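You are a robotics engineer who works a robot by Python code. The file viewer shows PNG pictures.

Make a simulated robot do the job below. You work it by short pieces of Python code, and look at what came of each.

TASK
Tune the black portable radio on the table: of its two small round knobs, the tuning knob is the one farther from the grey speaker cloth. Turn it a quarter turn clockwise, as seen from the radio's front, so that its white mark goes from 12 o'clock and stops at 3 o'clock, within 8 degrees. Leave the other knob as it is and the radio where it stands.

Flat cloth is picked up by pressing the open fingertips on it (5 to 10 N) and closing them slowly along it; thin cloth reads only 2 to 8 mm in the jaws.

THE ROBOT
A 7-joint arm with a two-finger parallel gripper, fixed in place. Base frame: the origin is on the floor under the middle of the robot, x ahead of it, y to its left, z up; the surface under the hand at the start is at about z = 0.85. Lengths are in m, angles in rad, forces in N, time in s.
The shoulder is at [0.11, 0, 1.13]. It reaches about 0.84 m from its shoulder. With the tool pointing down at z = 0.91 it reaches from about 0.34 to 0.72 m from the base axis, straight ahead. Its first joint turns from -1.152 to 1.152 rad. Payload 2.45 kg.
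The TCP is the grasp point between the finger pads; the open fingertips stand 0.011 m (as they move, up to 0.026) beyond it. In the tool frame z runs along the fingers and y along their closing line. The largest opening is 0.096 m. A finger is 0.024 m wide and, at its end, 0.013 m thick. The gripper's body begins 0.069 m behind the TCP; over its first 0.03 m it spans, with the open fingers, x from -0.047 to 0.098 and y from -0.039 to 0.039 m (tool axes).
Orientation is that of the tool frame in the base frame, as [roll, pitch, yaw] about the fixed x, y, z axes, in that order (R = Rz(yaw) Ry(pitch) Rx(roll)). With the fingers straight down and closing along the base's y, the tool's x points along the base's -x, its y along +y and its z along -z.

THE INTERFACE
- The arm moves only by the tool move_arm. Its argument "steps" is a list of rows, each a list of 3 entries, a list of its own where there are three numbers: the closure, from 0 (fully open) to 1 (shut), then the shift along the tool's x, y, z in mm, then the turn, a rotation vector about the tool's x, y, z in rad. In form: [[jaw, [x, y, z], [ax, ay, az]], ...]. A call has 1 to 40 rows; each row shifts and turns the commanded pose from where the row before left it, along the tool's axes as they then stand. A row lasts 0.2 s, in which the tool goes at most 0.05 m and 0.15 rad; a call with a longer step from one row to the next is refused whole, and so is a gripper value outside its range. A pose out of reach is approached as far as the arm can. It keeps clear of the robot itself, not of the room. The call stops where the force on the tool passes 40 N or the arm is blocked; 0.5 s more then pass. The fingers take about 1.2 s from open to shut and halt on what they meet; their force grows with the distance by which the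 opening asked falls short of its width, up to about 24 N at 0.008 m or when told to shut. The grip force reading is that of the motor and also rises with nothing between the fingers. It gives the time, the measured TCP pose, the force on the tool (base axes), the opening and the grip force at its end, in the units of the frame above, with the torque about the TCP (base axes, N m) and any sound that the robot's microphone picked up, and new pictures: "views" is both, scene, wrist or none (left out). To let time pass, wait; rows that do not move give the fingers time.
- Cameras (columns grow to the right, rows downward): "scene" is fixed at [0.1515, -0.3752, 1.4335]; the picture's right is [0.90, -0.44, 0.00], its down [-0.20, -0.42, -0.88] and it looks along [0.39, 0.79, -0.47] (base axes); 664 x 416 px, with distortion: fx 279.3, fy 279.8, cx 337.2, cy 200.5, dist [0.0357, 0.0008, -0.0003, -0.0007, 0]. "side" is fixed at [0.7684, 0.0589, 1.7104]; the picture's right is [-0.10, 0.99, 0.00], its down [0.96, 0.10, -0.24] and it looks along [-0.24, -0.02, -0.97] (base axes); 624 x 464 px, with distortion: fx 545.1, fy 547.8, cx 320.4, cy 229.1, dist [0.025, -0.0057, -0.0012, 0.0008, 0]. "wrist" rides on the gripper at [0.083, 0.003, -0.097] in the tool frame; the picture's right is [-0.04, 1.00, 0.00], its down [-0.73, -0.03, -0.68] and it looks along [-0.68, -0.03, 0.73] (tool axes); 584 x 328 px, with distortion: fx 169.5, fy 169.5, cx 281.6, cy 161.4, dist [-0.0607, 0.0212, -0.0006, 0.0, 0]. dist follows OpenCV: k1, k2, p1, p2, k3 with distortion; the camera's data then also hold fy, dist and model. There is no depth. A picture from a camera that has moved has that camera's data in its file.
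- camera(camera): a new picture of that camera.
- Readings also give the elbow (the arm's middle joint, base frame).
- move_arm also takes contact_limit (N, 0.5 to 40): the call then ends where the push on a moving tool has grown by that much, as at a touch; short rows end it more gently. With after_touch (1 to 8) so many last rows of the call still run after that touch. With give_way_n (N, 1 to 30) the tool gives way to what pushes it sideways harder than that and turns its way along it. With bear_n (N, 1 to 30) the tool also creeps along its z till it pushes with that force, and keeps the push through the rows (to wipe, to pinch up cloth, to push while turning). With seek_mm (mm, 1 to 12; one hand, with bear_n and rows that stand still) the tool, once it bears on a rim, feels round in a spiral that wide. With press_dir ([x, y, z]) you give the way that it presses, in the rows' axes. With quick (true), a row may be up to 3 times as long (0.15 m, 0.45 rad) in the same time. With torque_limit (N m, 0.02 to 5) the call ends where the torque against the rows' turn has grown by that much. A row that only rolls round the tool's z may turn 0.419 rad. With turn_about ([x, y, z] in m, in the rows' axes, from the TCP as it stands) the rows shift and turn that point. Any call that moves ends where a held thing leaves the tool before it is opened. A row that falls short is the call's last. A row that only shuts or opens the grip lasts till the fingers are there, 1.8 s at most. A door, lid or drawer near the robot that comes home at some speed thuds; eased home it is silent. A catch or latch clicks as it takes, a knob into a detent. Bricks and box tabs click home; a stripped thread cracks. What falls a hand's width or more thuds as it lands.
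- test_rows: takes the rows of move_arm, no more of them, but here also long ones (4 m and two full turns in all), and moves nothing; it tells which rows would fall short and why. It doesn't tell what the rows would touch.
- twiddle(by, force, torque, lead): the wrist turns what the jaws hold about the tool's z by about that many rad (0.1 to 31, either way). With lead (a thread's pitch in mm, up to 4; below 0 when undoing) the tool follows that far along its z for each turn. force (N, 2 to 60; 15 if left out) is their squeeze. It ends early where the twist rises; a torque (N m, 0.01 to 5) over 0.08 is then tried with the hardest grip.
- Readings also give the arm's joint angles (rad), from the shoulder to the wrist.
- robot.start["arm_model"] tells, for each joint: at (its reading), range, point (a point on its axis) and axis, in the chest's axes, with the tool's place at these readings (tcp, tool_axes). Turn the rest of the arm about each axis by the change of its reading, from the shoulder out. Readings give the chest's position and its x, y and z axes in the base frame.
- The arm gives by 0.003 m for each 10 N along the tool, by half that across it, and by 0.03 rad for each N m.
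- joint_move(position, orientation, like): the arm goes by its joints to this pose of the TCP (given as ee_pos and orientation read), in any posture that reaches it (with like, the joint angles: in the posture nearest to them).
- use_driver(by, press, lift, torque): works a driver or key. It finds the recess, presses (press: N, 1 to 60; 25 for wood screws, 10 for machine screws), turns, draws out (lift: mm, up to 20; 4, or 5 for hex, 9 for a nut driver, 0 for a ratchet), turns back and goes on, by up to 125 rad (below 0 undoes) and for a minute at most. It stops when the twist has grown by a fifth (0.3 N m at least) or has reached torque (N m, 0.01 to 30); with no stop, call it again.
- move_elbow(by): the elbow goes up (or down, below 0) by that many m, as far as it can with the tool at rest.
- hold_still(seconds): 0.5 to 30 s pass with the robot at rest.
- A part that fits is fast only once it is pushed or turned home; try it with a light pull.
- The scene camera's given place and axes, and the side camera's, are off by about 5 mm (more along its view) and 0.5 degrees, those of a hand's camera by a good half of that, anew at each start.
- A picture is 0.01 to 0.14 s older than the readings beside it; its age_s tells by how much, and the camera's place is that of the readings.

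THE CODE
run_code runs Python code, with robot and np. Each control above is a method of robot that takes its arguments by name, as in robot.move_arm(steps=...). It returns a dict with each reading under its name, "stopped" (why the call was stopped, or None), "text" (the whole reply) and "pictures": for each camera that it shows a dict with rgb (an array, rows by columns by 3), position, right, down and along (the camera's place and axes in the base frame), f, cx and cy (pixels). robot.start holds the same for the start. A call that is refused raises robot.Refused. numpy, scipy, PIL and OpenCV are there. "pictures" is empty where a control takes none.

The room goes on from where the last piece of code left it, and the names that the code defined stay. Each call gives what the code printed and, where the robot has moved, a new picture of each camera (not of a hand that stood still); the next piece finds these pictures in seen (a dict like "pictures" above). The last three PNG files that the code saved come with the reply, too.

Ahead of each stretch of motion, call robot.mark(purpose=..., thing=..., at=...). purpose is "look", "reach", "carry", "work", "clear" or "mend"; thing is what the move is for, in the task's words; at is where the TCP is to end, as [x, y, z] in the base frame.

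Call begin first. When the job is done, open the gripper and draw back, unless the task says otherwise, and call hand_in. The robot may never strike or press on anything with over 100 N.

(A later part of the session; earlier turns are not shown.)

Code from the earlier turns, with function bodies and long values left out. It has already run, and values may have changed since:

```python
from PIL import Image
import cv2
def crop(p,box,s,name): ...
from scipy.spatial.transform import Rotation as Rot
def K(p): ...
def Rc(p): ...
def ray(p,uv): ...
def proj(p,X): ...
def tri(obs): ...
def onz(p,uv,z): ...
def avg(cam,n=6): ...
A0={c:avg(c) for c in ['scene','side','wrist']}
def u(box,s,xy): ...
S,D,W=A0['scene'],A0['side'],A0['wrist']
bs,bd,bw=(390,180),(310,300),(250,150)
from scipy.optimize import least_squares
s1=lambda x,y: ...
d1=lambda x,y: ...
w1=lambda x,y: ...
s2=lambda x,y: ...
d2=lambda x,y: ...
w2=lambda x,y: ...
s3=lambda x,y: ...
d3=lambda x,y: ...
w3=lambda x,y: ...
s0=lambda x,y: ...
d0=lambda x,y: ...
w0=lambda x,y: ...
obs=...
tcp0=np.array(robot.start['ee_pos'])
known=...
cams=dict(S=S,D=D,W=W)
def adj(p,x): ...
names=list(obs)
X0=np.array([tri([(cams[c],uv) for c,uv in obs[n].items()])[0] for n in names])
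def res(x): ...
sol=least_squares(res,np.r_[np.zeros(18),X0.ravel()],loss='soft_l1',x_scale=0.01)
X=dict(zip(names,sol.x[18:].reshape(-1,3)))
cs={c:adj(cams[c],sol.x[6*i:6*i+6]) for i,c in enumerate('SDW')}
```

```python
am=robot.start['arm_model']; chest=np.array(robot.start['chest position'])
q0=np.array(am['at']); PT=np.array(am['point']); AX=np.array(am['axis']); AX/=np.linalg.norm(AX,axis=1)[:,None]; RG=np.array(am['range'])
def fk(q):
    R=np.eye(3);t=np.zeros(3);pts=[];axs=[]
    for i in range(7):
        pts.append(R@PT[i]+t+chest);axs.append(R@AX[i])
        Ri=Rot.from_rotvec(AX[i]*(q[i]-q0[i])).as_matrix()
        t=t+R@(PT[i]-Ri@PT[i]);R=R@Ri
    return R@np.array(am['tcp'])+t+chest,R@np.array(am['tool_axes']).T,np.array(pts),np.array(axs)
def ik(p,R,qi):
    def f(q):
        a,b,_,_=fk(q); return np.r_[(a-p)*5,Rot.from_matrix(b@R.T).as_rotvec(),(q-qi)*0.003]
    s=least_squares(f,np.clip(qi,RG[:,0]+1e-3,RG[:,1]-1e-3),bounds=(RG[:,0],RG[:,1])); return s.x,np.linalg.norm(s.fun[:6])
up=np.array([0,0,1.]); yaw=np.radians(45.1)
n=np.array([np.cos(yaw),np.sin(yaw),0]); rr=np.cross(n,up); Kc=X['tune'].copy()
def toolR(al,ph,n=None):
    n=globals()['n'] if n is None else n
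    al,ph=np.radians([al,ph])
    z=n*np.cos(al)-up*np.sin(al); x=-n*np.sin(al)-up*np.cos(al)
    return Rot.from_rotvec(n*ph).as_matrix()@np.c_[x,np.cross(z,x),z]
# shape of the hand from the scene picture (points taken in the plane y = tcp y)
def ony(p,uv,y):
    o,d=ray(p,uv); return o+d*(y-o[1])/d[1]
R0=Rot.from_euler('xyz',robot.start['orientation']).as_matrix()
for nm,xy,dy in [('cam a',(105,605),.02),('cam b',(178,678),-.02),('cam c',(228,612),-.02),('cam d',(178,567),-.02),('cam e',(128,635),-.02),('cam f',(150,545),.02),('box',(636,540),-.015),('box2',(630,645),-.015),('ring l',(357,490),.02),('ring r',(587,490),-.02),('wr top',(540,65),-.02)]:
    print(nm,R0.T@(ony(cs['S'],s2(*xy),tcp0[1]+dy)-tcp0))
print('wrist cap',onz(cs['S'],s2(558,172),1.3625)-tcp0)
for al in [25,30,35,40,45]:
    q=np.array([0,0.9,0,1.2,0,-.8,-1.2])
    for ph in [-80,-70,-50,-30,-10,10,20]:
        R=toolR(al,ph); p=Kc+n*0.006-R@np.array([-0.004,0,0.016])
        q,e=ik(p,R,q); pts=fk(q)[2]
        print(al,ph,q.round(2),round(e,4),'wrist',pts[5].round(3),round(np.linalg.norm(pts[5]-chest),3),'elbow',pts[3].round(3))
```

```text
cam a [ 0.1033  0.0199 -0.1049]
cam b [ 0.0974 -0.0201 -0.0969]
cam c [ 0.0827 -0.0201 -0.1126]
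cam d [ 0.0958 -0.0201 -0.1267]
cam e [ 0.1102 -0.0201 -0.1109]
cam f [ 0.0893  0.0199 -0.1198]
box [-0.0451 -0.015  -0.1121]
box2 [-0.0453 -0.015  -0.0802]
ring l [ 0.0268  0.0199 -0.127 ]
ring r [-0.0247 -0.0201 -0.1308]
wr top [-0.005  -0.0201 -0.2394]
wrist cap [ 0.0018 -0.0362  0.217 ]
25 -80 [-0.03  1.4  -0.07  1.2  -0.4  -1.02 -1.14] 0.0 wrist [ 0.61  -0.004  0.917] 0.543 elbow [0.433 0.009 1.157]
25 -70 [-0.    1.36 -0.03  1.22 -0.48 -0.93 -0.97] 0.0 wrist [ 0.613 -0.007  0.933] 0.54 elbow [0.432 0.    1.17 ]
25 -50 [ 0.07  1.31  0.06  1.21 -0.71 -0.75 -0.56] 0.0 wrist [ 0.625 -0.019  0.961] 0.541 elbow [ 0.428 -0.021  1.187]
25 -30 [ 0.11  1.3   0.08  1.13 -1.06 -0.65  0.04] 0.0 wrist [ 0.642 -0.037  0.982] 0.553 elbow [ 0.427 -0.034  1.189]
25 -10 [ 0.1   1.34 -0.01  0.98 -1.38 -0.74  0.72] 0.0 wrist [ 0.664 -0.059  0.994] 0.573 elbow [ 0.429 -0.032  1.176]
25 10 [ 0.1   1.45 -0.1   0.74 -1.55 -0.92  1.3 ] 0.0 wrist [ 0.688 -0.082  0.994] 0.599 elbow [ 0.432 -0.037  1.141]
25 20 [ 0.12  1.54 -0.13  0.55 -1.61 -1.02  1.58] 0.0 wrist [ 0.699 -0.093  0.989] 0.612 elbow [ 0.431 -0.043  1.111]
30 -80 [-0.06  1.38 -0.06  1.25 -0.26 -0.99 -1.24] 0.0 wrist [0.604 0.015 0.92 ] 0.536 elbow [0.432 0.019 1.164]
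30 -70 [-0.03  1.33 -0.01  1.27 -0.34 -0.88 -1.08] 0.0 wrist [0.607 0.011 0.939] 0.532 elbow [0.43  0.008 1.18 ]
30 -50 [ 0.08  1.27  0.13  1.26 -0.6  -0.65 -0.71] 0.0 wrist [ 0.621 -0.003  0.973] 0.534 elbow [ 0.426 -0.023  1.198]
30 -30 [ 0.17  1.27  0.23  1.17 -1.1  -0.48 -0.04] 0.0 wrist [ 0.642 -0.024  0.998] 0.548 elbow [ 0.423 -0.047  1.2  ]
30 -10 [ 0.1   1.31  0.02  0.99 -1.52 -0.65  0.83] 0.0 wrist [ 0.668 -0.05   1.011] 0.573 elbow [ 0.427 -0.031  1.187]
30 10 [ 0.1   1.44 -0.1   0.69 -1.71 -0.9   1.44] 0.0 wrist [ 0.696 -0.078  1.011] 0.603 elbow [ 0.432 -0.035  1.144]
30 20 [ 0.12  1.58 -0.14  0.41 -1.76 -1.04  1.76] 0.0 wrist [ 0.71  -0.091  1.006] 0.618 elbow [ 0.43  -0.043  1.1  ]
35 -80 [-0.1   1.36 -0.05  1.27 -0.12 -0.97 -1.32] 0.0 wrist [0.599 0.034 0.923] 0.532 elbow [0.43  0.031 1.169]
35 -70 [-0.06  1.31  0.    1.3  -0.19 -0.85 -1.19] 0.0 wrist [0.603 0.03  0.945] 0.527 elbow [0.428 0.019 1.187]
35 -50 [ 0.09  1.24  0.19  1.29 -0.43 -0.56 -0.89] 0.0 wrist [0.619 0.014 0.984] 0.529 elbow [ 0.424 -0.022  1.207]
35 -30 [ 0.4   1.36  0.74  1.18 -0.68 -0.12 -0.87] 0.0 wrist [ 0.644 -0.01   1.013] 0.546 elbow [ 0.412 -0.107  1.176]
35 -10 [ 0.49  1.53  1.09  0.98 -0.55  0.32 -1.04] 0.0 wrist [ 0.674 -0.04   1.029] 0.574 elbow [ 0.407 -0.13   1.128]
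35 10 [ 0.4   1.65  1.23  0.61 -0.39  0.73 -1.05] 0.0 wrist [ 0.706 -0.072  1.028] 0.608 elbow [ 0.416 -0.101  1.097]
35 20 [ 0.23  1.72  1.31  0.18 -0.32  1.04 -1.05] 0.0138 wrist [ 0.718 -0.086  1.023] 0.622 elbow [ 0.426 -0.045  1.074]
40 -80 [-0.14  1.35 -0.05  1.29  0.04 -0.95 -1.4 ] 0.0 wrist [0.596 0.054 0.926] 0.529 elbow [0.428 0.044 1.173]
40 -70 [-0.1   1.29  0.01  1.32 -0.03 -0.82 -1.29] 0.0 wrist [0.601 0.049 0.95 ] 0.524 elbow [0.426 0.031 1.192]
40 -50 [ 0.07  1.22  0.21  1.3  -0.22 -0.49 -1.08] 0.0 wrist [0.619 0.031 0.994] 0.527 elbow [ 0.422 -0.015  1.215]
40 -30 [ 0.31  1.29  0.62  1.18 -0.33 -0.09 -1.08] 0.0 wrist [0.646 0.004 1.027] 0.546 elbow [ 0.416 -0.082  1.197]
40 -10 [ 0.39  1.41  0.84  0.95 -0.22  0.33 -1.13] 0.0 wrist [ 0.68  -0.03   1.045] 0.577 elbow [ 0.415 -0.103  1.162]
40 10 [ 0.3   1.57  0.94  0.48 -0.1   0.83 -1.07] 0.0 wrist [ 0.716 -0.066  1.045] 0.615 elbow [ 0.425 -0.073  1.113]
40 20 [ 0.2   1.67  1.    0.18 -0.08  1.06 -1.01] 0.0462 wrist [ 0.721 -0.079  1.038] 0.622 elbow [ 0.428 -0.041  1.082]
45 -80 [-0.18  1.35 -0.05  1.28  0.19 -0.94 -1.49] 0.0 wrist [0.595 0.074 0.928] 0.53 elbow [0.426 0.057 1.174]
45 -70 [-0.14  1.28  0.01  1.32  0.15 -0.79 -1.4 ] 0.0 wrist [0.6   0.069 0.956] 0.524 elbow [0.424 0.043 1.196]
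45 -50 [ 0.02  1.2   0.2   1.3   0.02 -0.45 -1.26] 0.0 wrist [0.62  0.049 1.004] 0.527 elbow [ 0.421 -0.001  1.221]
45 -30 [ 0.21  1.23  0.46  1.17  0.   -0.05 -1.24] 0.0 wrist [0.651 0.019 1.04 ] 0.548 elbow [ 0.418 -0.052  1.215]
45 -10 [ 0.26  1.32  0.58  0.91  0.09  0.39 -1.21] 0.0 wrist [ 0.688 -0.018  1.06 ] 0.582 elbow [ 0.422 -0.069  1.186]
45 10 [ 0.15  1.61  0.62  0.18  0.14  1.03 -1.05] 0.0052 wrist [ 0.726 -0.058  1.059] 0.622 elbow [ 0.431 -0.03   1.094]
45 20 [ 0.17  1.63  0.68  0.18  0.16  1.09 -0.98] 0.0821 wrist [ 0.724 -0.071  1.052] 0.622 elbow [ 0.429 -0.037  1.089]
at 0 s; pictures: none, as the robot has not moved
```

```python
def rows_from(p,R,poses,jaws):
    out=[]
    if np.isscalar(jaws): jaws=[jaws]*len(poses)
    for (p2,R2),j in zip(poses,jaws):
        out.append([float(j),(R.T@(p2-p)*1000).tolist(),Rot.from_matrix(R.T@R2).as_rotvec().tolist()]); p,R=p2,R2
    return out
TIP=0.026
def grasp(al,ph,depth=0.0125,off=0.006):
    # leading fingertip corner 'depth' behind the knob's face, 'off' beside its axis
    R=toolR(al,ph); rad=Rot.from_rotvec(n*np.radians(ph)).apply(up)
    return Kc+n*depth+rad*off-R@np.array([-0.012,0,TIP]),R
th=np.linspace(0,2*np.pi,48)
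jug=np.r_[np.c_[.5363+.062*np.cos(th),-.1267+.062*np.sin(th),0*th+.99],[[.6+.008*i,-.131+s,.988] for i in range(6) for s in(-.012,.012)]]
bowl=np.c_[.4926+.055*np.cos(th),.0712+.055*np.sin(th),0*th+.889]
def segd(a,b,Pn):
    t=np.clip((Pn-a)@(b-a)/((b-a)@(b-a)),0,1); return np.linalg.norm(a+t[:,None]*(b-a)-Pn,axis=1).min()
hand=np.array([[x,y,z] for x in(-.015,.015) for y in(-.043,.043) for z in(-.018,)]+[[x,y,z] for x in(-.027,.027) for y in(-.039,.039) for z in(-.069,-.11)]+[[x,y,z] for x,z in((.0974,-.092),(.112,-.111),(.096,-.127)) for y in(-.022,.022)])
for al in [30,33,36]:
    q=np.array([-.2,1.3,-.2,1.2,0,-.9,-1.2])
    for ph in [-80,-76,-70,-60,-45,-30,-15,0,10,14,18]:
        p,R=grasp(al,ph); q,e=ik(p,R,np.r_[q[:2],-.1,q[3:]]); pts=fk(q)[2]; hz=(hand@R.T+p)[:,2]-.846
        print(al,ph,q.round(2),round(np.linalg.norm(pts[5]-chest),3),'jug %.3f bowl %.3f'%(min(segd(pts[3],pts[5],jug),segd(pts[5],p,jug)),segd(pts[3],pts[5],bowl)),'table knuckle %.3f body %.3f cam %.3f'%(hz[:4].min(),hz[4:12].min(),hz[12:].min()))
poses=[grasp(33,ph) for ph in [-76,-60,-45,-30,-15,0,10,14,17,20]]
print(robot.test_rows(steps=rows_from(tcp0,R0,poses,0.62))['text'])
```

```text
30 -80 [-0.14  1.37 -0.17  1.29 -0.21 -1.04 -1.15] 0.529 jug 0.085 bowl 0.071 table knuckle 0.013 body 0.019 cam 0.027
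30 -76 [-0.1   1.34 -0.12  1.3  -0.26 -0.99 -1.12] 0.527 jug 0.082 bowl 0.077 table knuckle 0.014 body 0.021 cam 0.025
30 -70 [-0.07  1.31 -0.08  1.31 -0.31 -0.92 -1.03] 0.525 jug 0.079 bowl 0.086 table knuckle 0.016 body 0.024 cam 0.022
30 -60 [-0.03  1.27 -0.04  1.32 -0.42 -0.81 -0.85] 0.524 jug 0.075 bowl 0.104 table knuckle 0.019 body 0.030 cam 0.019
30 -45 [ 0.04  1.24  0.04  1.29 -0.67 -0.65 -0.5 ] 0.53 jug 0.072 bowl 0.134 table knuckle 0.027 body 0.041 cam 0.016
30 -30 [ 0.07  1.23  0.03  1.21 -1.01 -0.58  0.04] 0.542 jug 0.073 bowl 0.164 table knuckle 0.037 body 0.052 cam 0.015
30 -15 [ 0.03  1.26 -0.1   1.08 -1.31 -0.68  0.65] 0.56 jug 0.078 bowl 0.191 table knuckle 0.048 body 0.063 cam 0.017
30 0 [ 0.04  1.34 -0.18  0.9  -1.51 -0.83  1.13] 0.583 jug 0.069 bowl 0.208 table knuckle 0.059 body 0.074 cam 0.021
30 10 [ 0.08  1.42 -0.18  0.73 -1.62 -0.94  1.41] 0.599 jug 0.064 bowl 0.211 table knuckle 0.051 body 0.067 cam 0.018
30 14 [ 0.1   1.46 -0.16  0.65 -1.68 -0.97  1.53] 0.605 jug 0.061 bowl 0.210 table knuckle 0.048 body 0.064 cam 0.017
30 18 [ 0.12  1.51 -0.14  0.55 -1.73 -1.02  1.65] 0.612 jug 0.057 bowl 0.206 table knuckle 0.045 body 0.061 cam 0.016
33 -80 [-0.16  1.36 -0.17  1.31 -0.13 -1.02 -1.2 ] 0.526 jug 0.096 bowl 0.065 table knuckle 0.013 body 0.020 cam 0.029
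33 -76 [-0.12  1.33 -0.12  1.32 -0.17 -0.97 -1.17] 0.523 jug 0.093 bowl 0.071 table knuckle 0.014 body 0.023 cam 0.027
33 -70 [-0.09  1.3  -0.08  1.34 -0.23 -0.9  -1.09] 0.521 jug 0.090 bowl 0.082 table knuckle 0.016 body 0.026 cam 0.026
33 -60 [-0.05  1.25 -0.03  1.34 -0.34 -0.78 -0.92] 0.52 jug 0.085 bowl 0.103 table knuckle 0.021 body 0.033 cam 0.024
33 -45 [ 0.05  1.21  0.08  1.31 -0.59 -0.59 -0.59] 0.526 jug 0.081 bowl 0.136 table knuckle 0.029 body 0.044 cam 0.022
33 -30 [ 0.1   1.21  0.11  1.22 -1.03 -0.48  0.  ] 0.54 jug 0.082 bowl 0.168 table knuckle 0.039 body 0.057 cam 0.023
33 -15 [ 0.02  1.24 -0.1   1.08 -1.38 -0.63  0.72] 0.56 jug 0.088 bowl 0.197 table knuckle 0.050 body 0.068 cam 0.026
33 0 [ 0.03  1.33 -0.2   0.88 -1.58 -0.82  1.22] 0.584 jug 0.080 bowl 0.215 table knuckle 0.062 body 0.079 cam 0.031
33 10 [ 0.07  1.42 -0.19  0.7  -1.7  -0.94  1.5 ] 0.602 jug 0.075 bowl 0.217 table knuckle 0.054 body 0.072 cam 0.028
33 14 [ 0.1   1.46 -0.17  0.6  -1.76 -0.98  1.62] 0.609 jug 0.071 bowl 0.215 table knuckle 0.051 body 0.069 cam 0.026
33 18 [ 0.12  1.53 -0.15  0.46 -1.82 -1.04  1.75] 0.616 jug 0.066 bowl 0.208 table knuckle 0.048 body 0.066 cam 0.025
36 -80 [-0.18  1.35 -0.16  1.33 -0.04 -1.   -1.25] 0.523 jug 0.107 bowl 0.060 table knuckle 0.014 body 0.021 cam 0.030
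36 -76 [-0.15  1.32 -0.11  1.34 -0.08 -0.95 -1.22] 0.521 jug 0.103 bowl 0.067 table knuckle 0.015 body 0.024 cam 0.030
36 -70 [-0.12  1.28 -0.08  1.35 -0.14 -0.88 -1.14] 0.518 jug 0.100 bowl 0.080 table knuckle 0.017 body 0.028 cam 0.029
36 -60 [-0.06  1.24 -0.02  1.36 -0.25 -0.74 -0.99] 0.517 jug 0.096 bowl 0.103 table knuckle 0.022 body 0.036 cam 0.028
36 -45 [ 0.06  1.2   0.13  1.32 -0.5  -0.52 -0.7 ] 0.524 jug 0.091 bowl 0.138 table knuckle 0.031 body 0.048 cam 0.029
36 -30 [ 0.22  1.22  0.36  1.23 -1.01 -0.29 -0.21] 0.539 jug 0.090 bowl 0.172 table knuckle 0.042 body 0.061 cam 0.031
36 -15 [ 0.01  1.23 -0.1   1.08 -1.47 -0.58  0.81] 0.56 jug 0.099 bowl 0.204 table knuckle 0.053 body 0.074 cam 0.035
36 0 [ 0.02  1.32 -0.21  0.86 -1.67 -0.8   1.31] 0.587 jug 0.092 bowl 0.222 table knuckle 0.064 body 0.085 cam 0.041
36 10 [ 0.06  1.42 -0.2   0.65 -1.78 -0.94  1.6 ] 0.606 jug 0.085 bowl 0.222 table knuckle 0.057 body 0.077 cam 0.037
36 14 [ 0.09  1.48 -0.17  0.52 -1.85 -1.    1.72] 0.613 jug 0.081 bowl 0.218 table knuckle 0.054 body 0.074 cam 0.036
36 18 [ 0.12  1.58 -0.16  0.31 -1.91 -1.08  1.89] 0.621 jug 0.072 bowl 0.203 table knuckle 0.051 body 0.071 cam 0.034
every row is in reach
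at 0 s; pictures: scene, wrist, side
```

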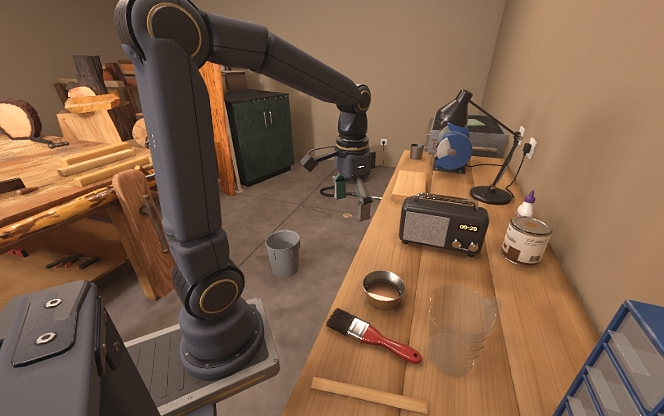

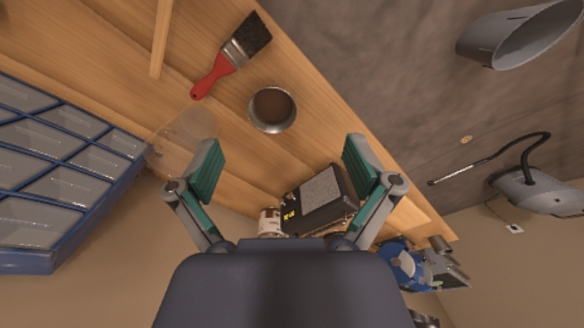

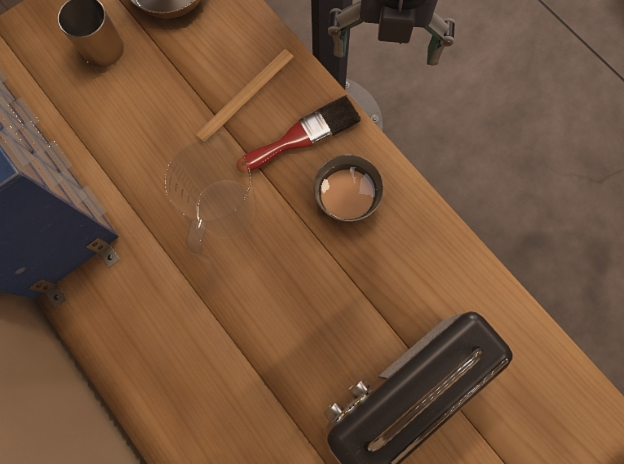

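```python
AL,PH=34,-76
pg,Rg=grasp(AL,PH)
pre=pg-Rg[:,2]*0.045+up*0.06
qpre,e=ik(pre,Rg,np.array([-.15,1.1,-.1,1.5,-.1,-.9,-1.2])); print(pg,pre,qpre,e)
handO=np.r_[[[x,y,z] for x in(-.015,.015) for y in(-.073,.073) for z in(-.035,.011)],hand[4:]]
for t in np.linspace(0,1,11):
    p,R,pts,_=fk(q0+(qpre-q0)*t); H=handO@R.T+p
    print(round(t,1),p.round(3),'minz %.3f'%H[:,2].min(),'hand-jug %.3f'%np.linalg.norm(H[:,None]-jug[None],axis=2).min(),'arm-jug %.3f'%min(segd(pts[3],pts[5],jug),segd(pts[5],p,jug)),'to knob plane %.3f'%((Kc-H)@n).min())
```

```text
[0.8033 0.0721 0.9029] [0.7596 0.0629 0.969 ] [-0.1273  1.073  -0.1142  1.6648 -0.1699 -1.0477 -1.1995] 2.802155228261934e-06
0.0 [0.407 0.096 1.146] minz 1.135 hand-jug 0.192 arm-jug 0.250 to knob plane 0.217
0.1 [0.466 0.1   1.122] minz 1.108 hand-jug 0.159 arm-jug 0.220 to knob plane 0.176
0.2 [0.523 0.102 1.099] minz 1.083 hand-jug 0.134 arm-jug 0.199 to knob plane 0.141
0.3 [0.576 0.1   1.078] minz 1.055 hand-jug 0.131 arm-jug 0.190 to knob plane 0.111
0.4 [0.624 0.097 1.059] minz 1.026 hand-jug 0.134 arm-jug 0.191 to knob plane 0.087
0.5 [0.665 0.092 1.041] minz 0.998 hand-jug 0.100 arm-jug 0.194 to knob plane 0.067
0.6 [0.7   0.086 1.025] minz 0.972 hand-jug 0.076 arm-jug 0.187 to knob plane 0.052
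0.7 [0.728 0.08  1.01 ] minz 0.948 hand-jug 0.068 arm-jug 0.169 to knob plane 0.041
0.8 [0.747 0.074 0.995] minz 0.926 hand-jug 0.071 arm-jug 0.142 to knob plane 0.035
0.9 [0.758 0.068 0.982] minz 0.908 hand-jug 0.063 arm-jug 0.109 to knob plane 0.032
1.0 [0.76  0.063 0.969] minz 0.894 hand-jug 0.059 arm-jug 0.084 to knob plane 0.036
at 0 s; pictures: none, as the robot has not moved
```

```python
robot.mark(purpose='reach',thing='tuning knob of the radio',at=pg.tolist())
r=robot.joint_move(position=pre.tolist(),orientation=Rot.from_matrix(Rg).as_euler('xyz').tolist(),like=qpre.tolist())
print(r['text'])
```

```text
clock: 3.2
ee_pos: [0.7602, 0.063, 0.9687]
orientation: [-1.709, 0.199, -1.391]
ft_force: [-0.2, -0.5, -0.5]
moment: [-0.01, -0.01, 0.02]
width: 0.0959
gripper_force: 0.0
joint angles: [-0.14, 1.075, -0.131, 1.662, -0.168, -1.049, -1.187]
elbow: [0.4036, 0.0394, 1.2613]
chest position: [0.1105, 0.0, 1.1297]
chest axes: [[1.0, 0.0, 0.0], [0.0, 1.0, 0.0], [0.0, 0.0, 1.0]]
at 3 s; pictures: scene, wrist, side
```

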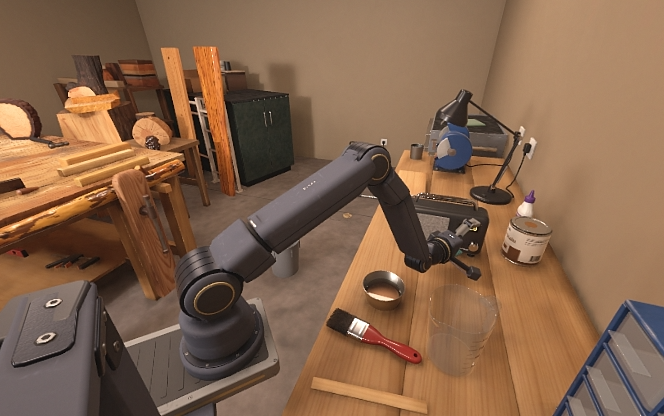

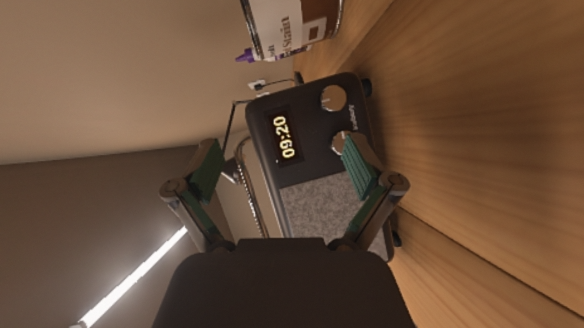

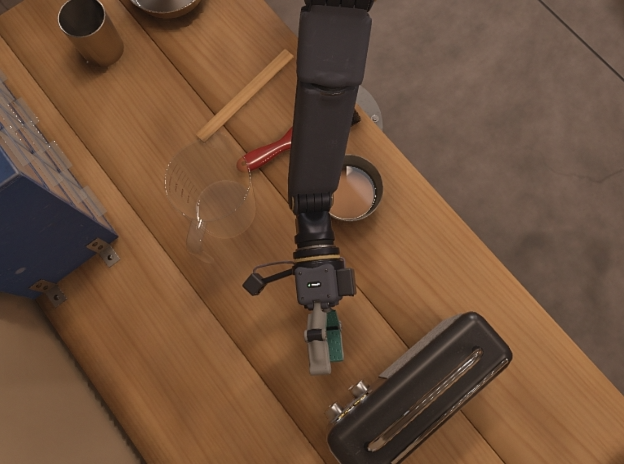

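```python
r1=r
A1={c:avg(c) for c in ['scene','side','wrist']}
W1=adj(A1['wrist'],sol.x[12:18])
def over(p,img,box,s,pts,name):
    im=np.array(Image.fromarray(img).crop(box).resize(((box[2]-box[0])*s,(box[3]-box[1])*s),Image.BICUBIC))
    for uv in proj(p,pts):
        cv2.circle(im,(int(round((uv[0]-box[0]+.5)*s-.5)),int(round((uv[1]-box[1]+.5)*s-.5))),2,(0,255,255),-1)
    Image.fromarray(im).save(name)
def circ(c,rad,N=24): return np.array([c+rad*(np.cos(t)*up+np.sin(t)*rr) for t in np.linspace(0,2*np.pi,N,endpoint=False)])
over(W1,A1['wrist']['rgb'],(305,70,380,160),12,np.r_[circ(Kc,.0125),circ(X['vol'],.0125)],'a.png')
over(W1,A1['wrist']['rgb'],(230,60,420,270),5,np.array([X[k] for k in['cbl','cbr','ctl','ctr','disp']]),'b.png')
def pose(r): return np.array(r['ee_pos']),Rot.from_euler('xyz',r['orientation']).as_matrix()
p1,R1=pose(r1)
over(cs['D'],A1['side']['rgb'],(290,290,400,430),7,np.array([[x,y,.011] for x in(-.011,.011) for y in(-.048,.048)])@R1.T+p1,'c.png')
```

```text
at 3 s; pictures: a.png, b.png, c.png
```

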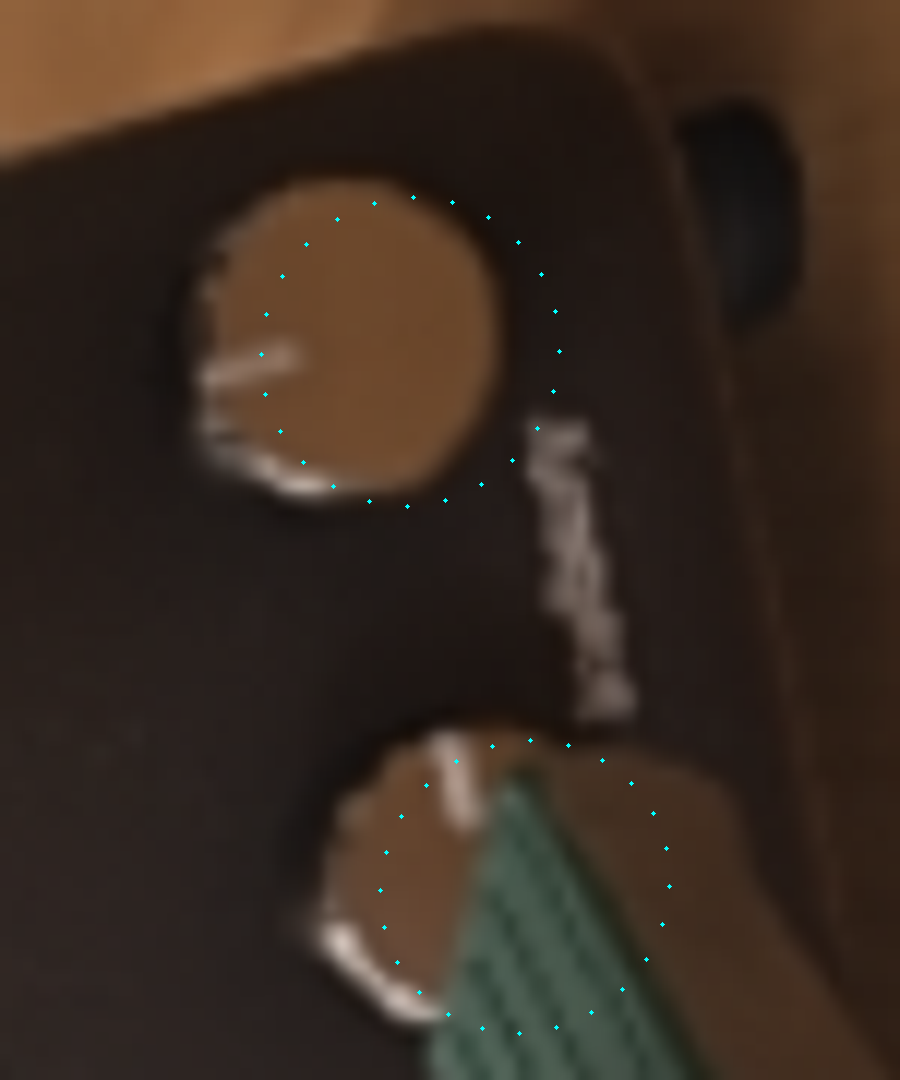

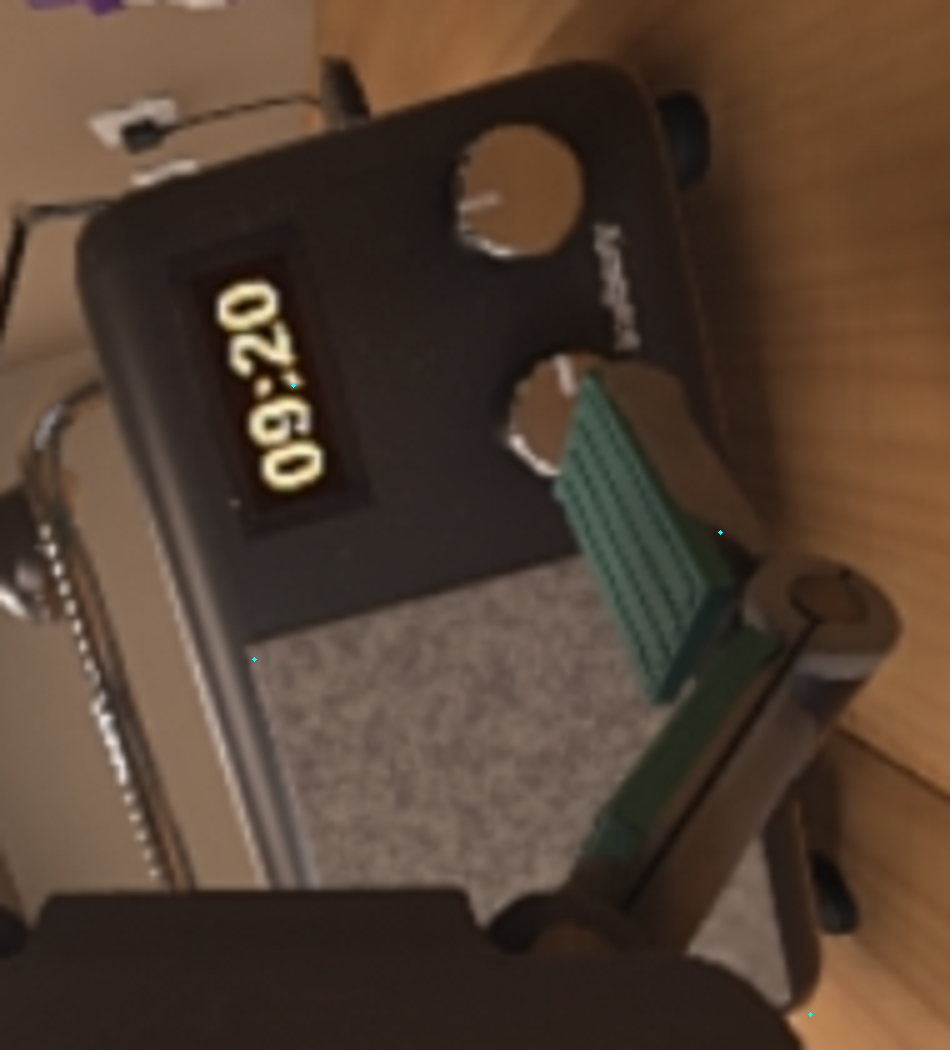

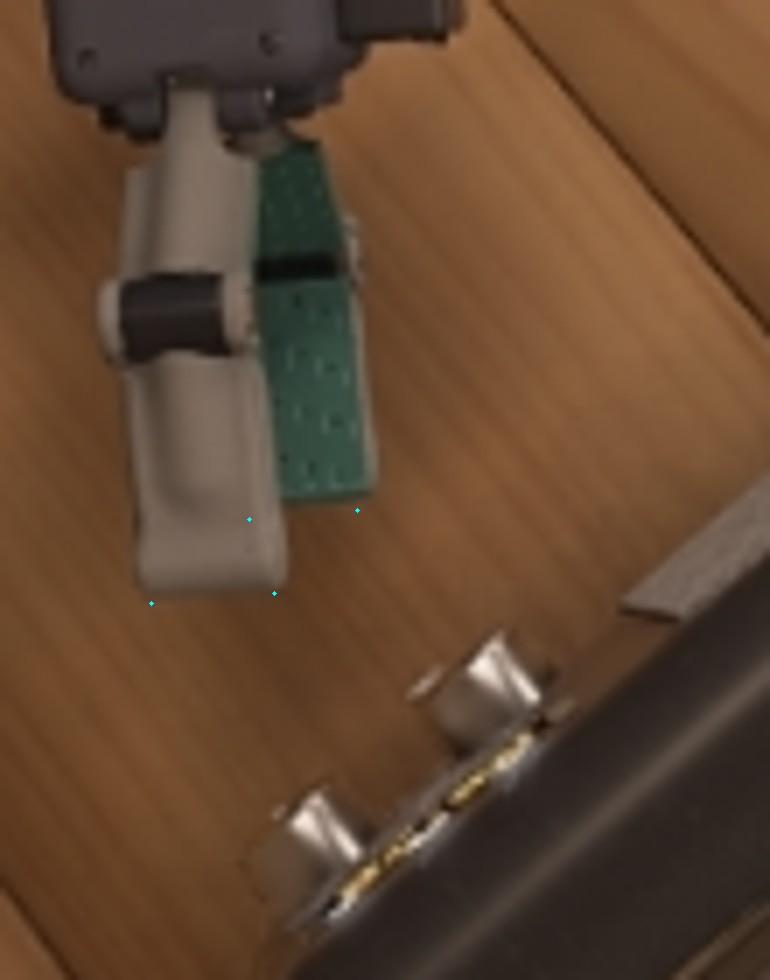

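```python
wa=lambda x,y:u((305,70),12,(x,y)); wb=lambda x,y:u((230,60),5,(x,y)); dc=lambda x,y:u((290,290),7,(x,y))
cams['A']=A1['wrist']
obs['tune']['A']=wa(353,334); obs['tmark']['A']=wa(250,367); obs['vmark']['A']=wa(456,782); obs['vol']['A']=wa(478,873)
obs['ctr']['A']=wb(250,644); obs['cbl']['A']=wb(791,1006); obs['disp']['A']=wb(271,386)
obs['gLm']=dict(D=dc(364,494)); known['gLm']=p1+R1@[-.011,.048,.011]
obs['gRc']=dict(D=dc(213,590)); known['gRc']=p1+R1@[0,-.053,.011]
mount={'S':0,'D':1}
def bundle():
    global sol,X,cs,names
    names=list(obs); wc=[c for c in cams if c not in mount]
    X0=np.array([X[k] if k in X else known[k] if k in known else tri([(cams[c],uv) for c,uv in obs[k].items()])[0] for k in names]); m=18+6*len(wc)
    def mk(x):
        o={}
        for c in cams:
            i=mount.get(c,2); d=x[6*i:6*i+6].copy()
            if c in wc: j=18+6*wc.index(c); d=d+x[j:j+6]
            o[c]=adj(cams[c],d)
        return o
    def res(x):
        c_=mk(x); XX=dict(zip(names,x[m:].reshape(-1,3))); r=[]
        for k in names:
            for c,uv in obs[k].items(): r+=list((proj(c_[c],XX[k])[0]-uv)/0.4)
            if k in known: r+=list((XX[k]-known[k])/0.0008)
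        for i,k in enumerate([1,1,.55]):
            r+=list(x[6*i:6*i+3]/(np.array([.004,.004,.006])*k))+list(x[6*i+3:6*i+6]/(.007*k))
        for j in range(len(wc)): r+=list(x[18+6*j:21+6*j]/.0003)+list(x[21+6*j:24+6*j]/.001)
        r+=[(XX['tune'][2]-XX['vol'][2])/.0005,(XX['cbl'][2]-XX['cbr'][2])/.0005]+list((XX['cbr']-XX['ctr'])[:2]/.0005)+list((XX['cbl']-XX['ctl'])[:2]/.0005)
        return np.array(r)
    sol=least_squares(res,np.r_[sol.x[:18],np.zeros(6*len(wc)),X0.ravel()],loss='soft_l1',x_scale=0.01,max_nfev=40)
    X=dict(zip(names,sol.x[m:].reshape(-1,3))); cs=mk(sol.x)
    print(sol.cost,'\n',sol.x[:m].reshape(-1,6))
    for k in names: print(k,X[k],{c:(proj(cs[c],X[k])[0]-uv).round(1).tolist() for c,uv in obs[k].items()},(X[k]-known[k]) if k in known else '')
    d=X['cbr']-X['cbl']; print('yaw',90+np.degrees(np.arctan2(d[1],d[0])))
bundle()
```

```text
28.484109023977396 
 [[-0.0051  0.0017 -0.0027 -0.0012  0.0065  0.0067]
 [-0.0002 -0.0013 -0.0006  0.0047  0.0043  0.0013]
 [-0.0004 -0.0033  0.0032  0.0064  0.0021 -0.0009]
 [-0.0001  0.      0.      0.0004  0.0003 -0.0002]
 [ 0.0001 -0.0001 -0.     -0.0002 -0.0002  0.0002]]
hole [ 0.462  -0.1046  0.862 ] {'S': [0.5, 0.1], 'D': [0.2, -0.2], 'W': [0.1, 0.0]} 
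st1 [ 0.2515 -0.0465  0.8487] {'S': [0.3, 0.1], 'D': [0.2, -0.2]} 
st2 [ 0.2393 -0.0632  0.8497] {'S': [0.1, 0.1], 'D': [0.1, -0.1]} 
st3 [ 0.4266 -0.1796  0.8482] {'S': [-0.3, -0.1], 'D': [-0.2, 0.4], 'W': [-0.2, -0.2]} 
st4 [ 0.4154 -0.1939  0.8503] {'S': [0.1, -0.2], 'D': [-0.1, 0.1], 'W': [-0.0, -0.5]} 
br1 [0.3638 0.0808 0.8588] {'S': [-1.0, 0.3], 'D': [-0.0, -0.2], 'W': [0.0, 1.0]} 
br2 [0.3215 0.0521 0.8561] {'S': [-0.4, -0.5], 'D': [-0.1, 0.9], 'W': [-0.2, -0.2]} 
bowl [0.4945 0.0708 0.8887] {'S': [-0.6, 0.3], 'D': [-0.0, -0.0], 'W': [0.0, 0.7]} 
tune [0.8242 0.075  0.9041] {'S': [-0.0, -0.2], 'D': [-0.4, 0.1], 'A': [-0.0, 0.2]} 
vol [0.7908 0.1073 0.9043] {'S': [0.5, 0.1], 'D': [0.3, -0.1], 'W': [0.1, 0.0], 'A': [0.1, -0.1]} 
tmark [0.8223 0.0737 0.9137] {'S': [-0.2, -0.2], 'D': [-0.1, 0.0], 'A': [0.0, -0.0]} 
vmark [0.7956 0.1007 0.9049] {'S': [0.1, 0.1], 'D': [-0.0, 0.0], 'A': [0.0, 0.1]} 
cbl [0.6834 0.2332 0.8774] {'S': [-0.1, 0.0], 'D': [0.2, -0.5], 'W': [0.0, 0.3], 'A': [0.2, -0.3]} 
cbr [0.7763 0.1417 0.8773] {'S': [-0.2, -0.2], 'D': [-0.2, 0.3], 'W': [0.5, 0.2]} 
ctl [0.6834 0.2333 0.9856] {'S': [0.0, 0.0], 'W': [-0.1, 0.1]} 
ctr [0.7767 0.1418 0.985 ] {'S': [0.2, 0.4], 'W': [-0.1, -0.7], 'A': [-0.2, 0.3]} 
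disp [0.8174 0.1018 0.9634] {'S': [0.3, -0.1], 'D': [0.5, -0.5], 'W': [0.0, 0.6], 'A': [0.1, -0.4]} 
fRp [0.4171 0.0479 1.1352] {'D': [0.1, 0.0], 'W': [-0.0, -0.2]} [ 0.0009 -0.0002  0.0007]
fRm [0.3941 0.0478 1.1347] {'S': [-0.3, 0.3], 'W': [0.1, 0.1]} [-0.0001 -0.0003  0.0002]
fLp [0.4163 0.1445 1.1347] {'S': [0.1, -0.0], 'D': [-0.0, -0.0], 'W': [-0.0, -0.1]} [0.0001 0.0004 0.0002]
fLm [0.3941 0.1446 1.1344] {'S': [0.0, -0.2], 'W': [-0.1, -0.0]} [-0.0001  0.0005 -0.0001]
gLm [0.76   0.0844 0.9228] {'D': [-0.2, 0.2]} [-0.0007  0.0005  0.    ]
gRc [0.7797 0.0566 1.0187] {'D': [-0.1, 0.1]} [-0.0002  0.0002 -0.    ]
yaw 45.429552640264184
at 3 s; pictures: none, as the robot has not moved
```

```python
yaw=np.radians(45.4); n=np.array([np.cos(yaw),np.sin(yaw),0]); rr=np.cross(n,up); Kc=X['tune'].copy()
pg,Rg=grasp(AL,PH,depth=0.0115)
near=pg-n*0.017
N=8; poses=[]
ctrl=near-Rg[:,2]*0.015+up*0.01
for i in range(1,N+1):
    t=i/N; s=t*t*(3-2*t)
    poses.append(((1-s)**2*p1+2*s*(1-s)*ctrl+s*s*near, R1@Rot.from_rotvec(s*Rot.from_matrix(R1.T@Rg).as_rotvec()).as_matrix()))
robot.mark(purpose='reach',thing='tuning knob of the radio',at=pg.tolist())
r2=robot.move_arm(steps=rows_from(p1,R1,poses,0.62)); print(r2['text']); p2,R2=pose(r2); print(near,p2-near,Rot.from_matrix(R2@Rg.T).as_rotvec())
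```

```text
clock: 5.0
ee_pos: [0.7916, 0.0586, 0.9058]
orientation: [-1.707, 0.199, -1.389]
ft_force: [0.6, -1.6, 0.4]
moment: [0.0, 0.0, 0.0]
width: 0.037
gripper_force: 0.0
joint angles: [-0.117, 1.3, -0.131, 1.395, -0.168, -1.012, -1.169]
elbow: [0.4286, 0.0355, 1.1866]
joints allow a turn about the tool's z of: [5.934, -3.142]
chest position: [0.1105, 0.0, 1.1297]
chest axes: [[1.0, 0.0, 0.0], [0.0, 1.0, 0.0], [0.0, 0.0, 1.0]]
[0.7932 0.0582 0.9067] [-0.0016  0.0004 -0.0009] [-0.0025 -0.0028 -0.0036]
at 5 s; pictures: scene, wrist, side
```

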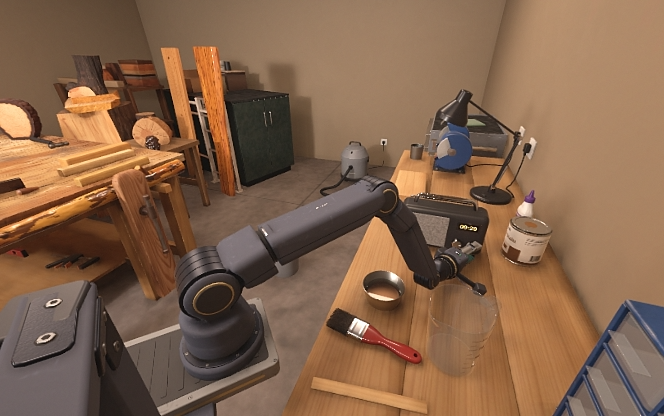

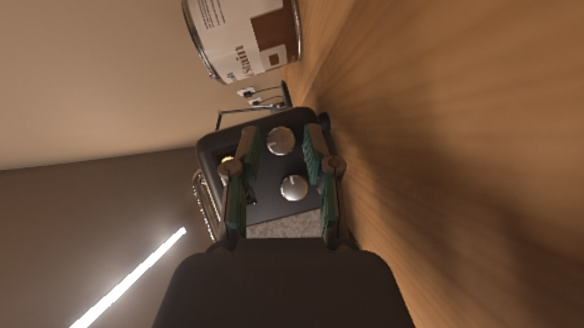

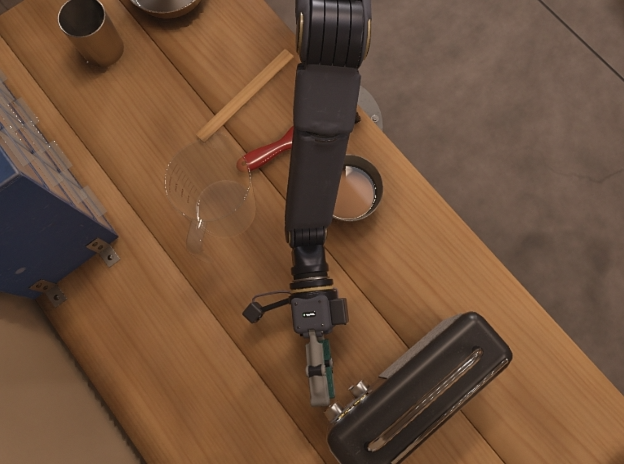

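```python
A2={c:avg(c) for c in ['scene','side','wrist']}
W2=adj(A2['wrist'],sol.x[12:18])
def bright(im,g=0.65): return (255*(im/255.)**g).astype(np.uint8)
tips=np.array([[x,y,TIP] for x in(-.011,.011) for y in(-.0185,.0185)])@R2.T+p2
over(W2,bright(A2['wrist']['rgb']),(240,112,330,208),11,np.r_[circ(Kc,.0125),circ(X['vol'],.0125),tips],'a.png')
over(cs['D'],bright(A2['side']['rgb']),(295,360,380,435),12,np.r_[tips,circ(Kc,.0125,4),circ(Kc+n*.016,.0125,4)],'b.png')
crop(bright(A2['wrist']['rgb']),(180,80,380,260),5,'c.png')
```

```text
at 5 s; pictures: a.png, b.png, c.png
```

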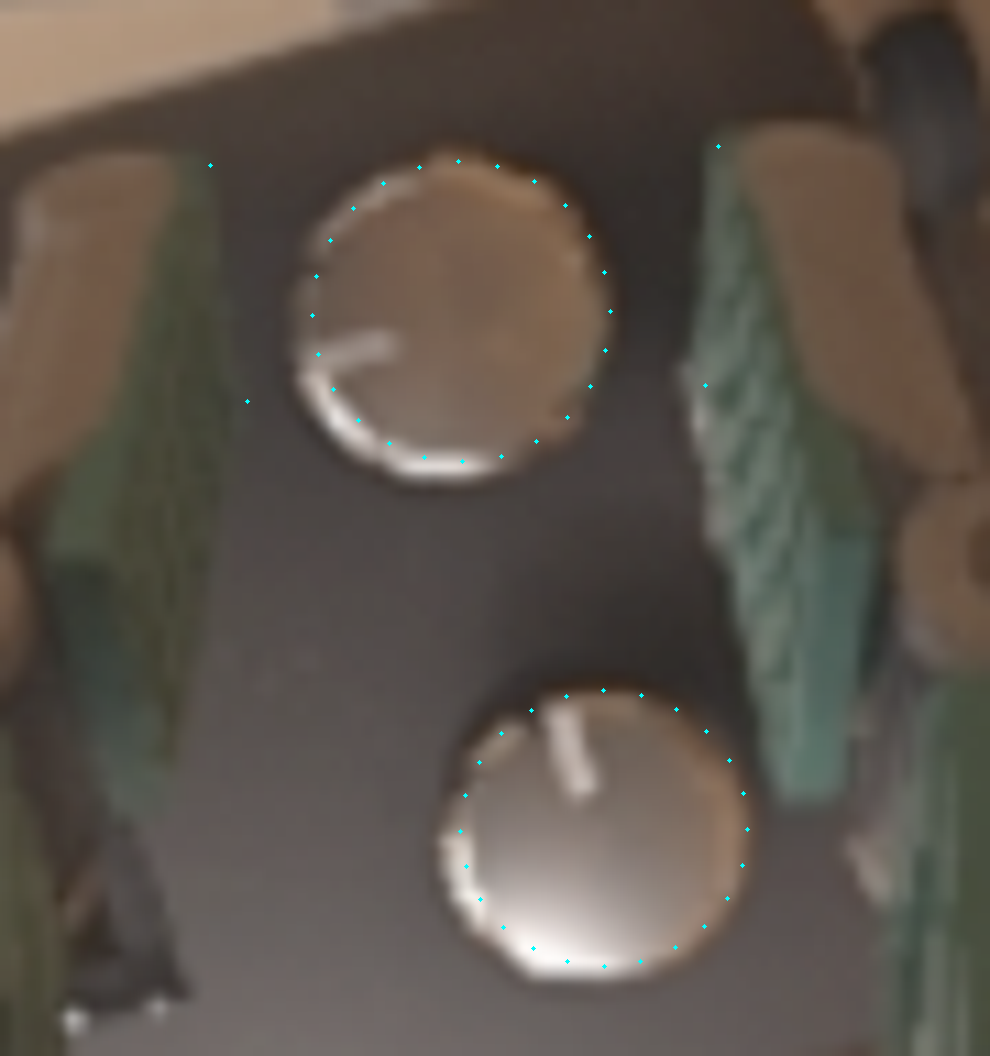

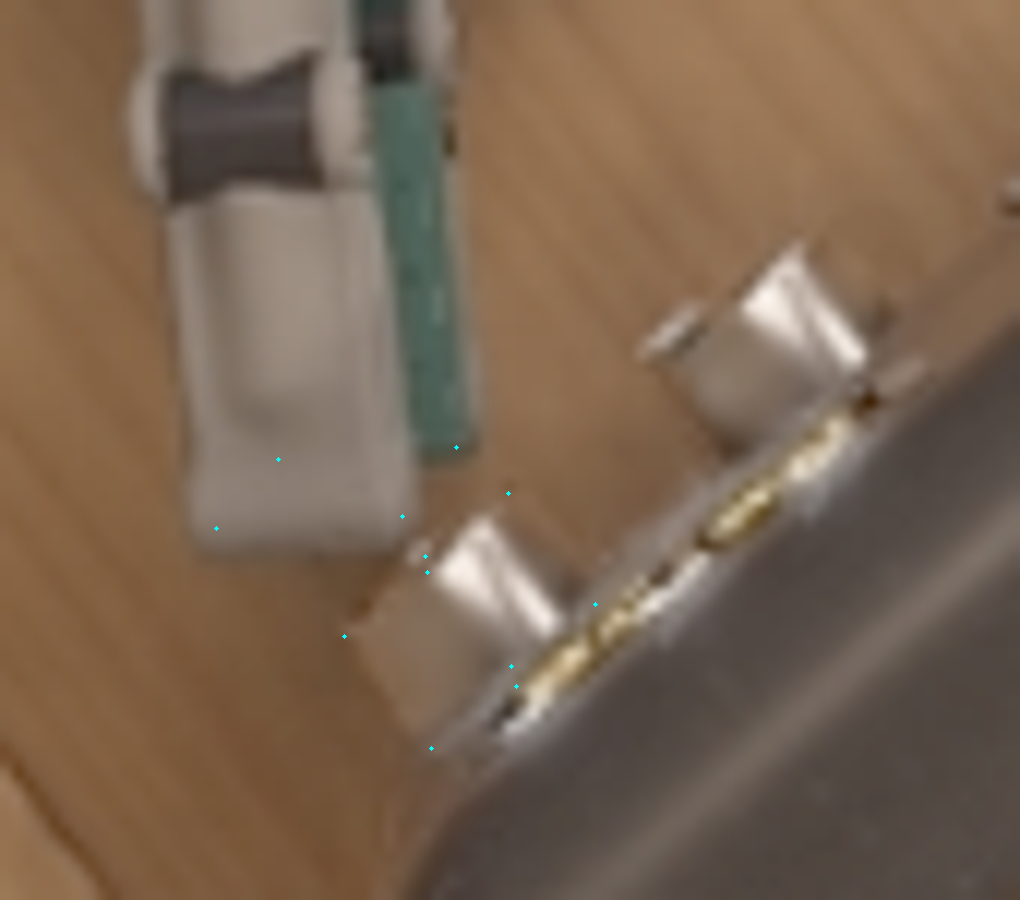

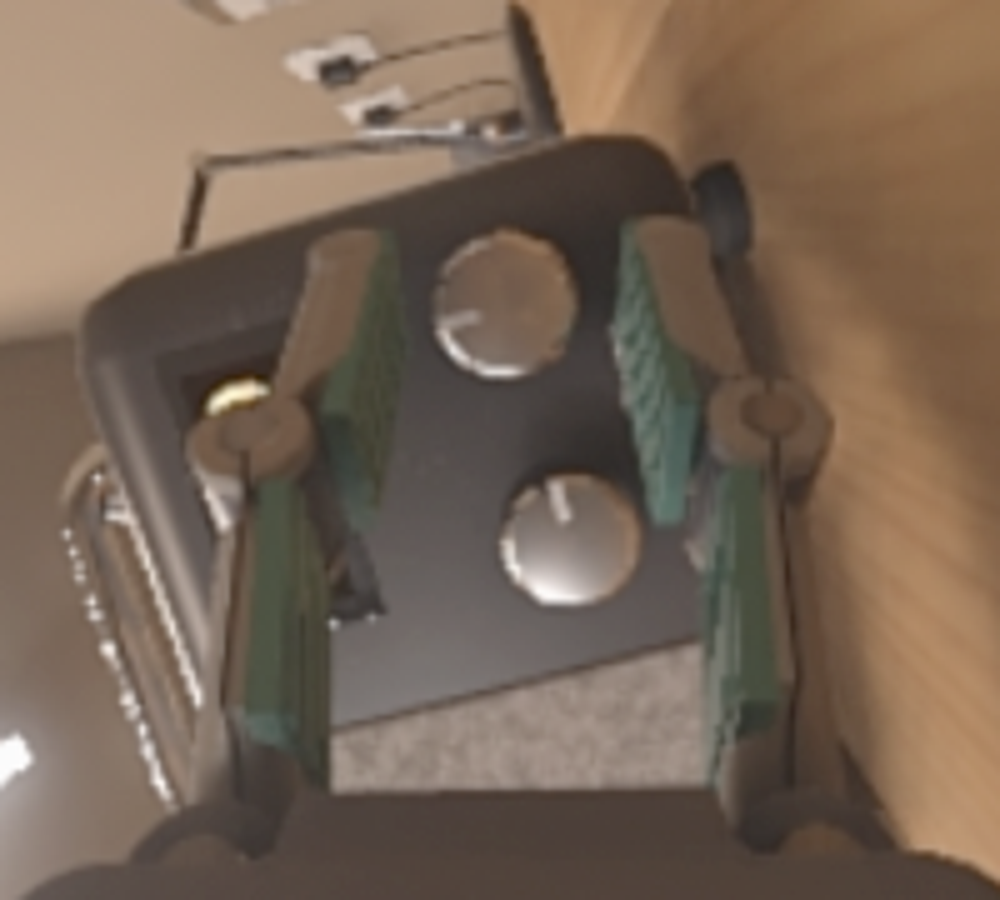

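```python
robot.mark(purpose='reach',thing='tuning knob of the radio',at=pg.tolist())
dR=Rot.from_matrix(R2.T@Rg).as_rotvec()
tgt=pg-0.4*(near-p2)
poses=[(p2+(tgt-p2)*s,R2@Rot.from_rotvec(s*dR*0.6).as_matrix()) for s in(.25,.5,.75,1)]
r3=robot.move_arm(steps=rows_from(p2,R2,poses,0.62),contact_limit=5); print(r3['text']); p3,R3=pose(r3)
err=Rg.T@(p3-pg); print(err,Rot.from_matrix(R3@Rg.T).as_rotvec(),'knob in tool',R3.T@(Kc+n*.005-p3))
ky=(R3.T@(Kc+n*.005-p3))[1]
if r3['stopped'] is None and abs(ky)<0.002:
    r4=robot.move_arm(steps=[[0.85,[0,float(ky*1000) if abs(ky)>0.0005 else 0,0],[0,0,0]],[0.85,[0,0,0],[0,0,0]]]); print(r4['text']); p4,R4=pose(r4); print('knob in tool',R4.T@(Kc+n*.005-p4))
    A4={c:avg(c) for c in ['side','wrist']}; W4=adj(A4['wrist'],sol.x[12:18])
    over(W4,bright(A4['wrist']['rgb']),(240,112,330,215),10,np.r_[circ(Kc,.013),circ(X['vol'],.013)],'a.png')
    over(cs['D'],bright(A4['side']['rgb']),(295,360,380,435),12,np.r_[circ(Kc,.0125,4),circ(Kc+n*.016,.0125,4)],'b.png')
```

```text
clock: 6.2
ee_pos: [0.8055, 0.0703, 0.9064]
orientation: [-1.715, 0.206, -1.382]
ft_force: [0.2, -0.1, -0.5]
moment: [0.05, 0.0, -0.01]
width: 0.037
gripper_force: 0.1
joint angles: [-0.129, 1.319, -0.124, 1.325, -0.168, -0.953, -1.162]
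elbow: [0.4263, 0.0369, 1.1824]
joints allow a turn about the tool's z of: [5.934, -3.142]
chest position: [0.1105, 0.0, 1.1297]
chest axes: [[1.0, 0.0, 0.0], [0.0, 1.0, 0.0], [0.0, 0.0, 1.0]]
[0.0001 0.0002 0.0004] [0.003  0.0062 0.005 ] knob in tool [-0.0034 -0.0004  0.0236]
clock: 7.4
ee_pos: [0.8061, 0.0702, 0.9086]
orientation: [-1.71, 0.206, -1.379]
ft_force: [-0.3, -0.2, 2.8]
mean force: [-0.02, -0.24, 1.25]
moment: [0.01, -0.03, -0.02]
width: 0.0266
gripper_force: 24.2
joint angles: [-0.127, 1.318, -0.124, 1.325, -0.168, -0.955, -1.162]
elbow: [0.4263, 0.0369, 1.1824]
joints allow a turn about the tool's z of: [5.934, -3.142]
chest position: [0.1104, 0.0, 1.1297]
chest axes: [[1.0, 0.0, 0.0001], [0.0, 1.0, 0.0], [-0.0001, 0.0, 1.0]]
knob in tool [-0.0031  0.002   0.0233]
at 7 s; pictures: scene, wrist, side, a.png, b.png
```

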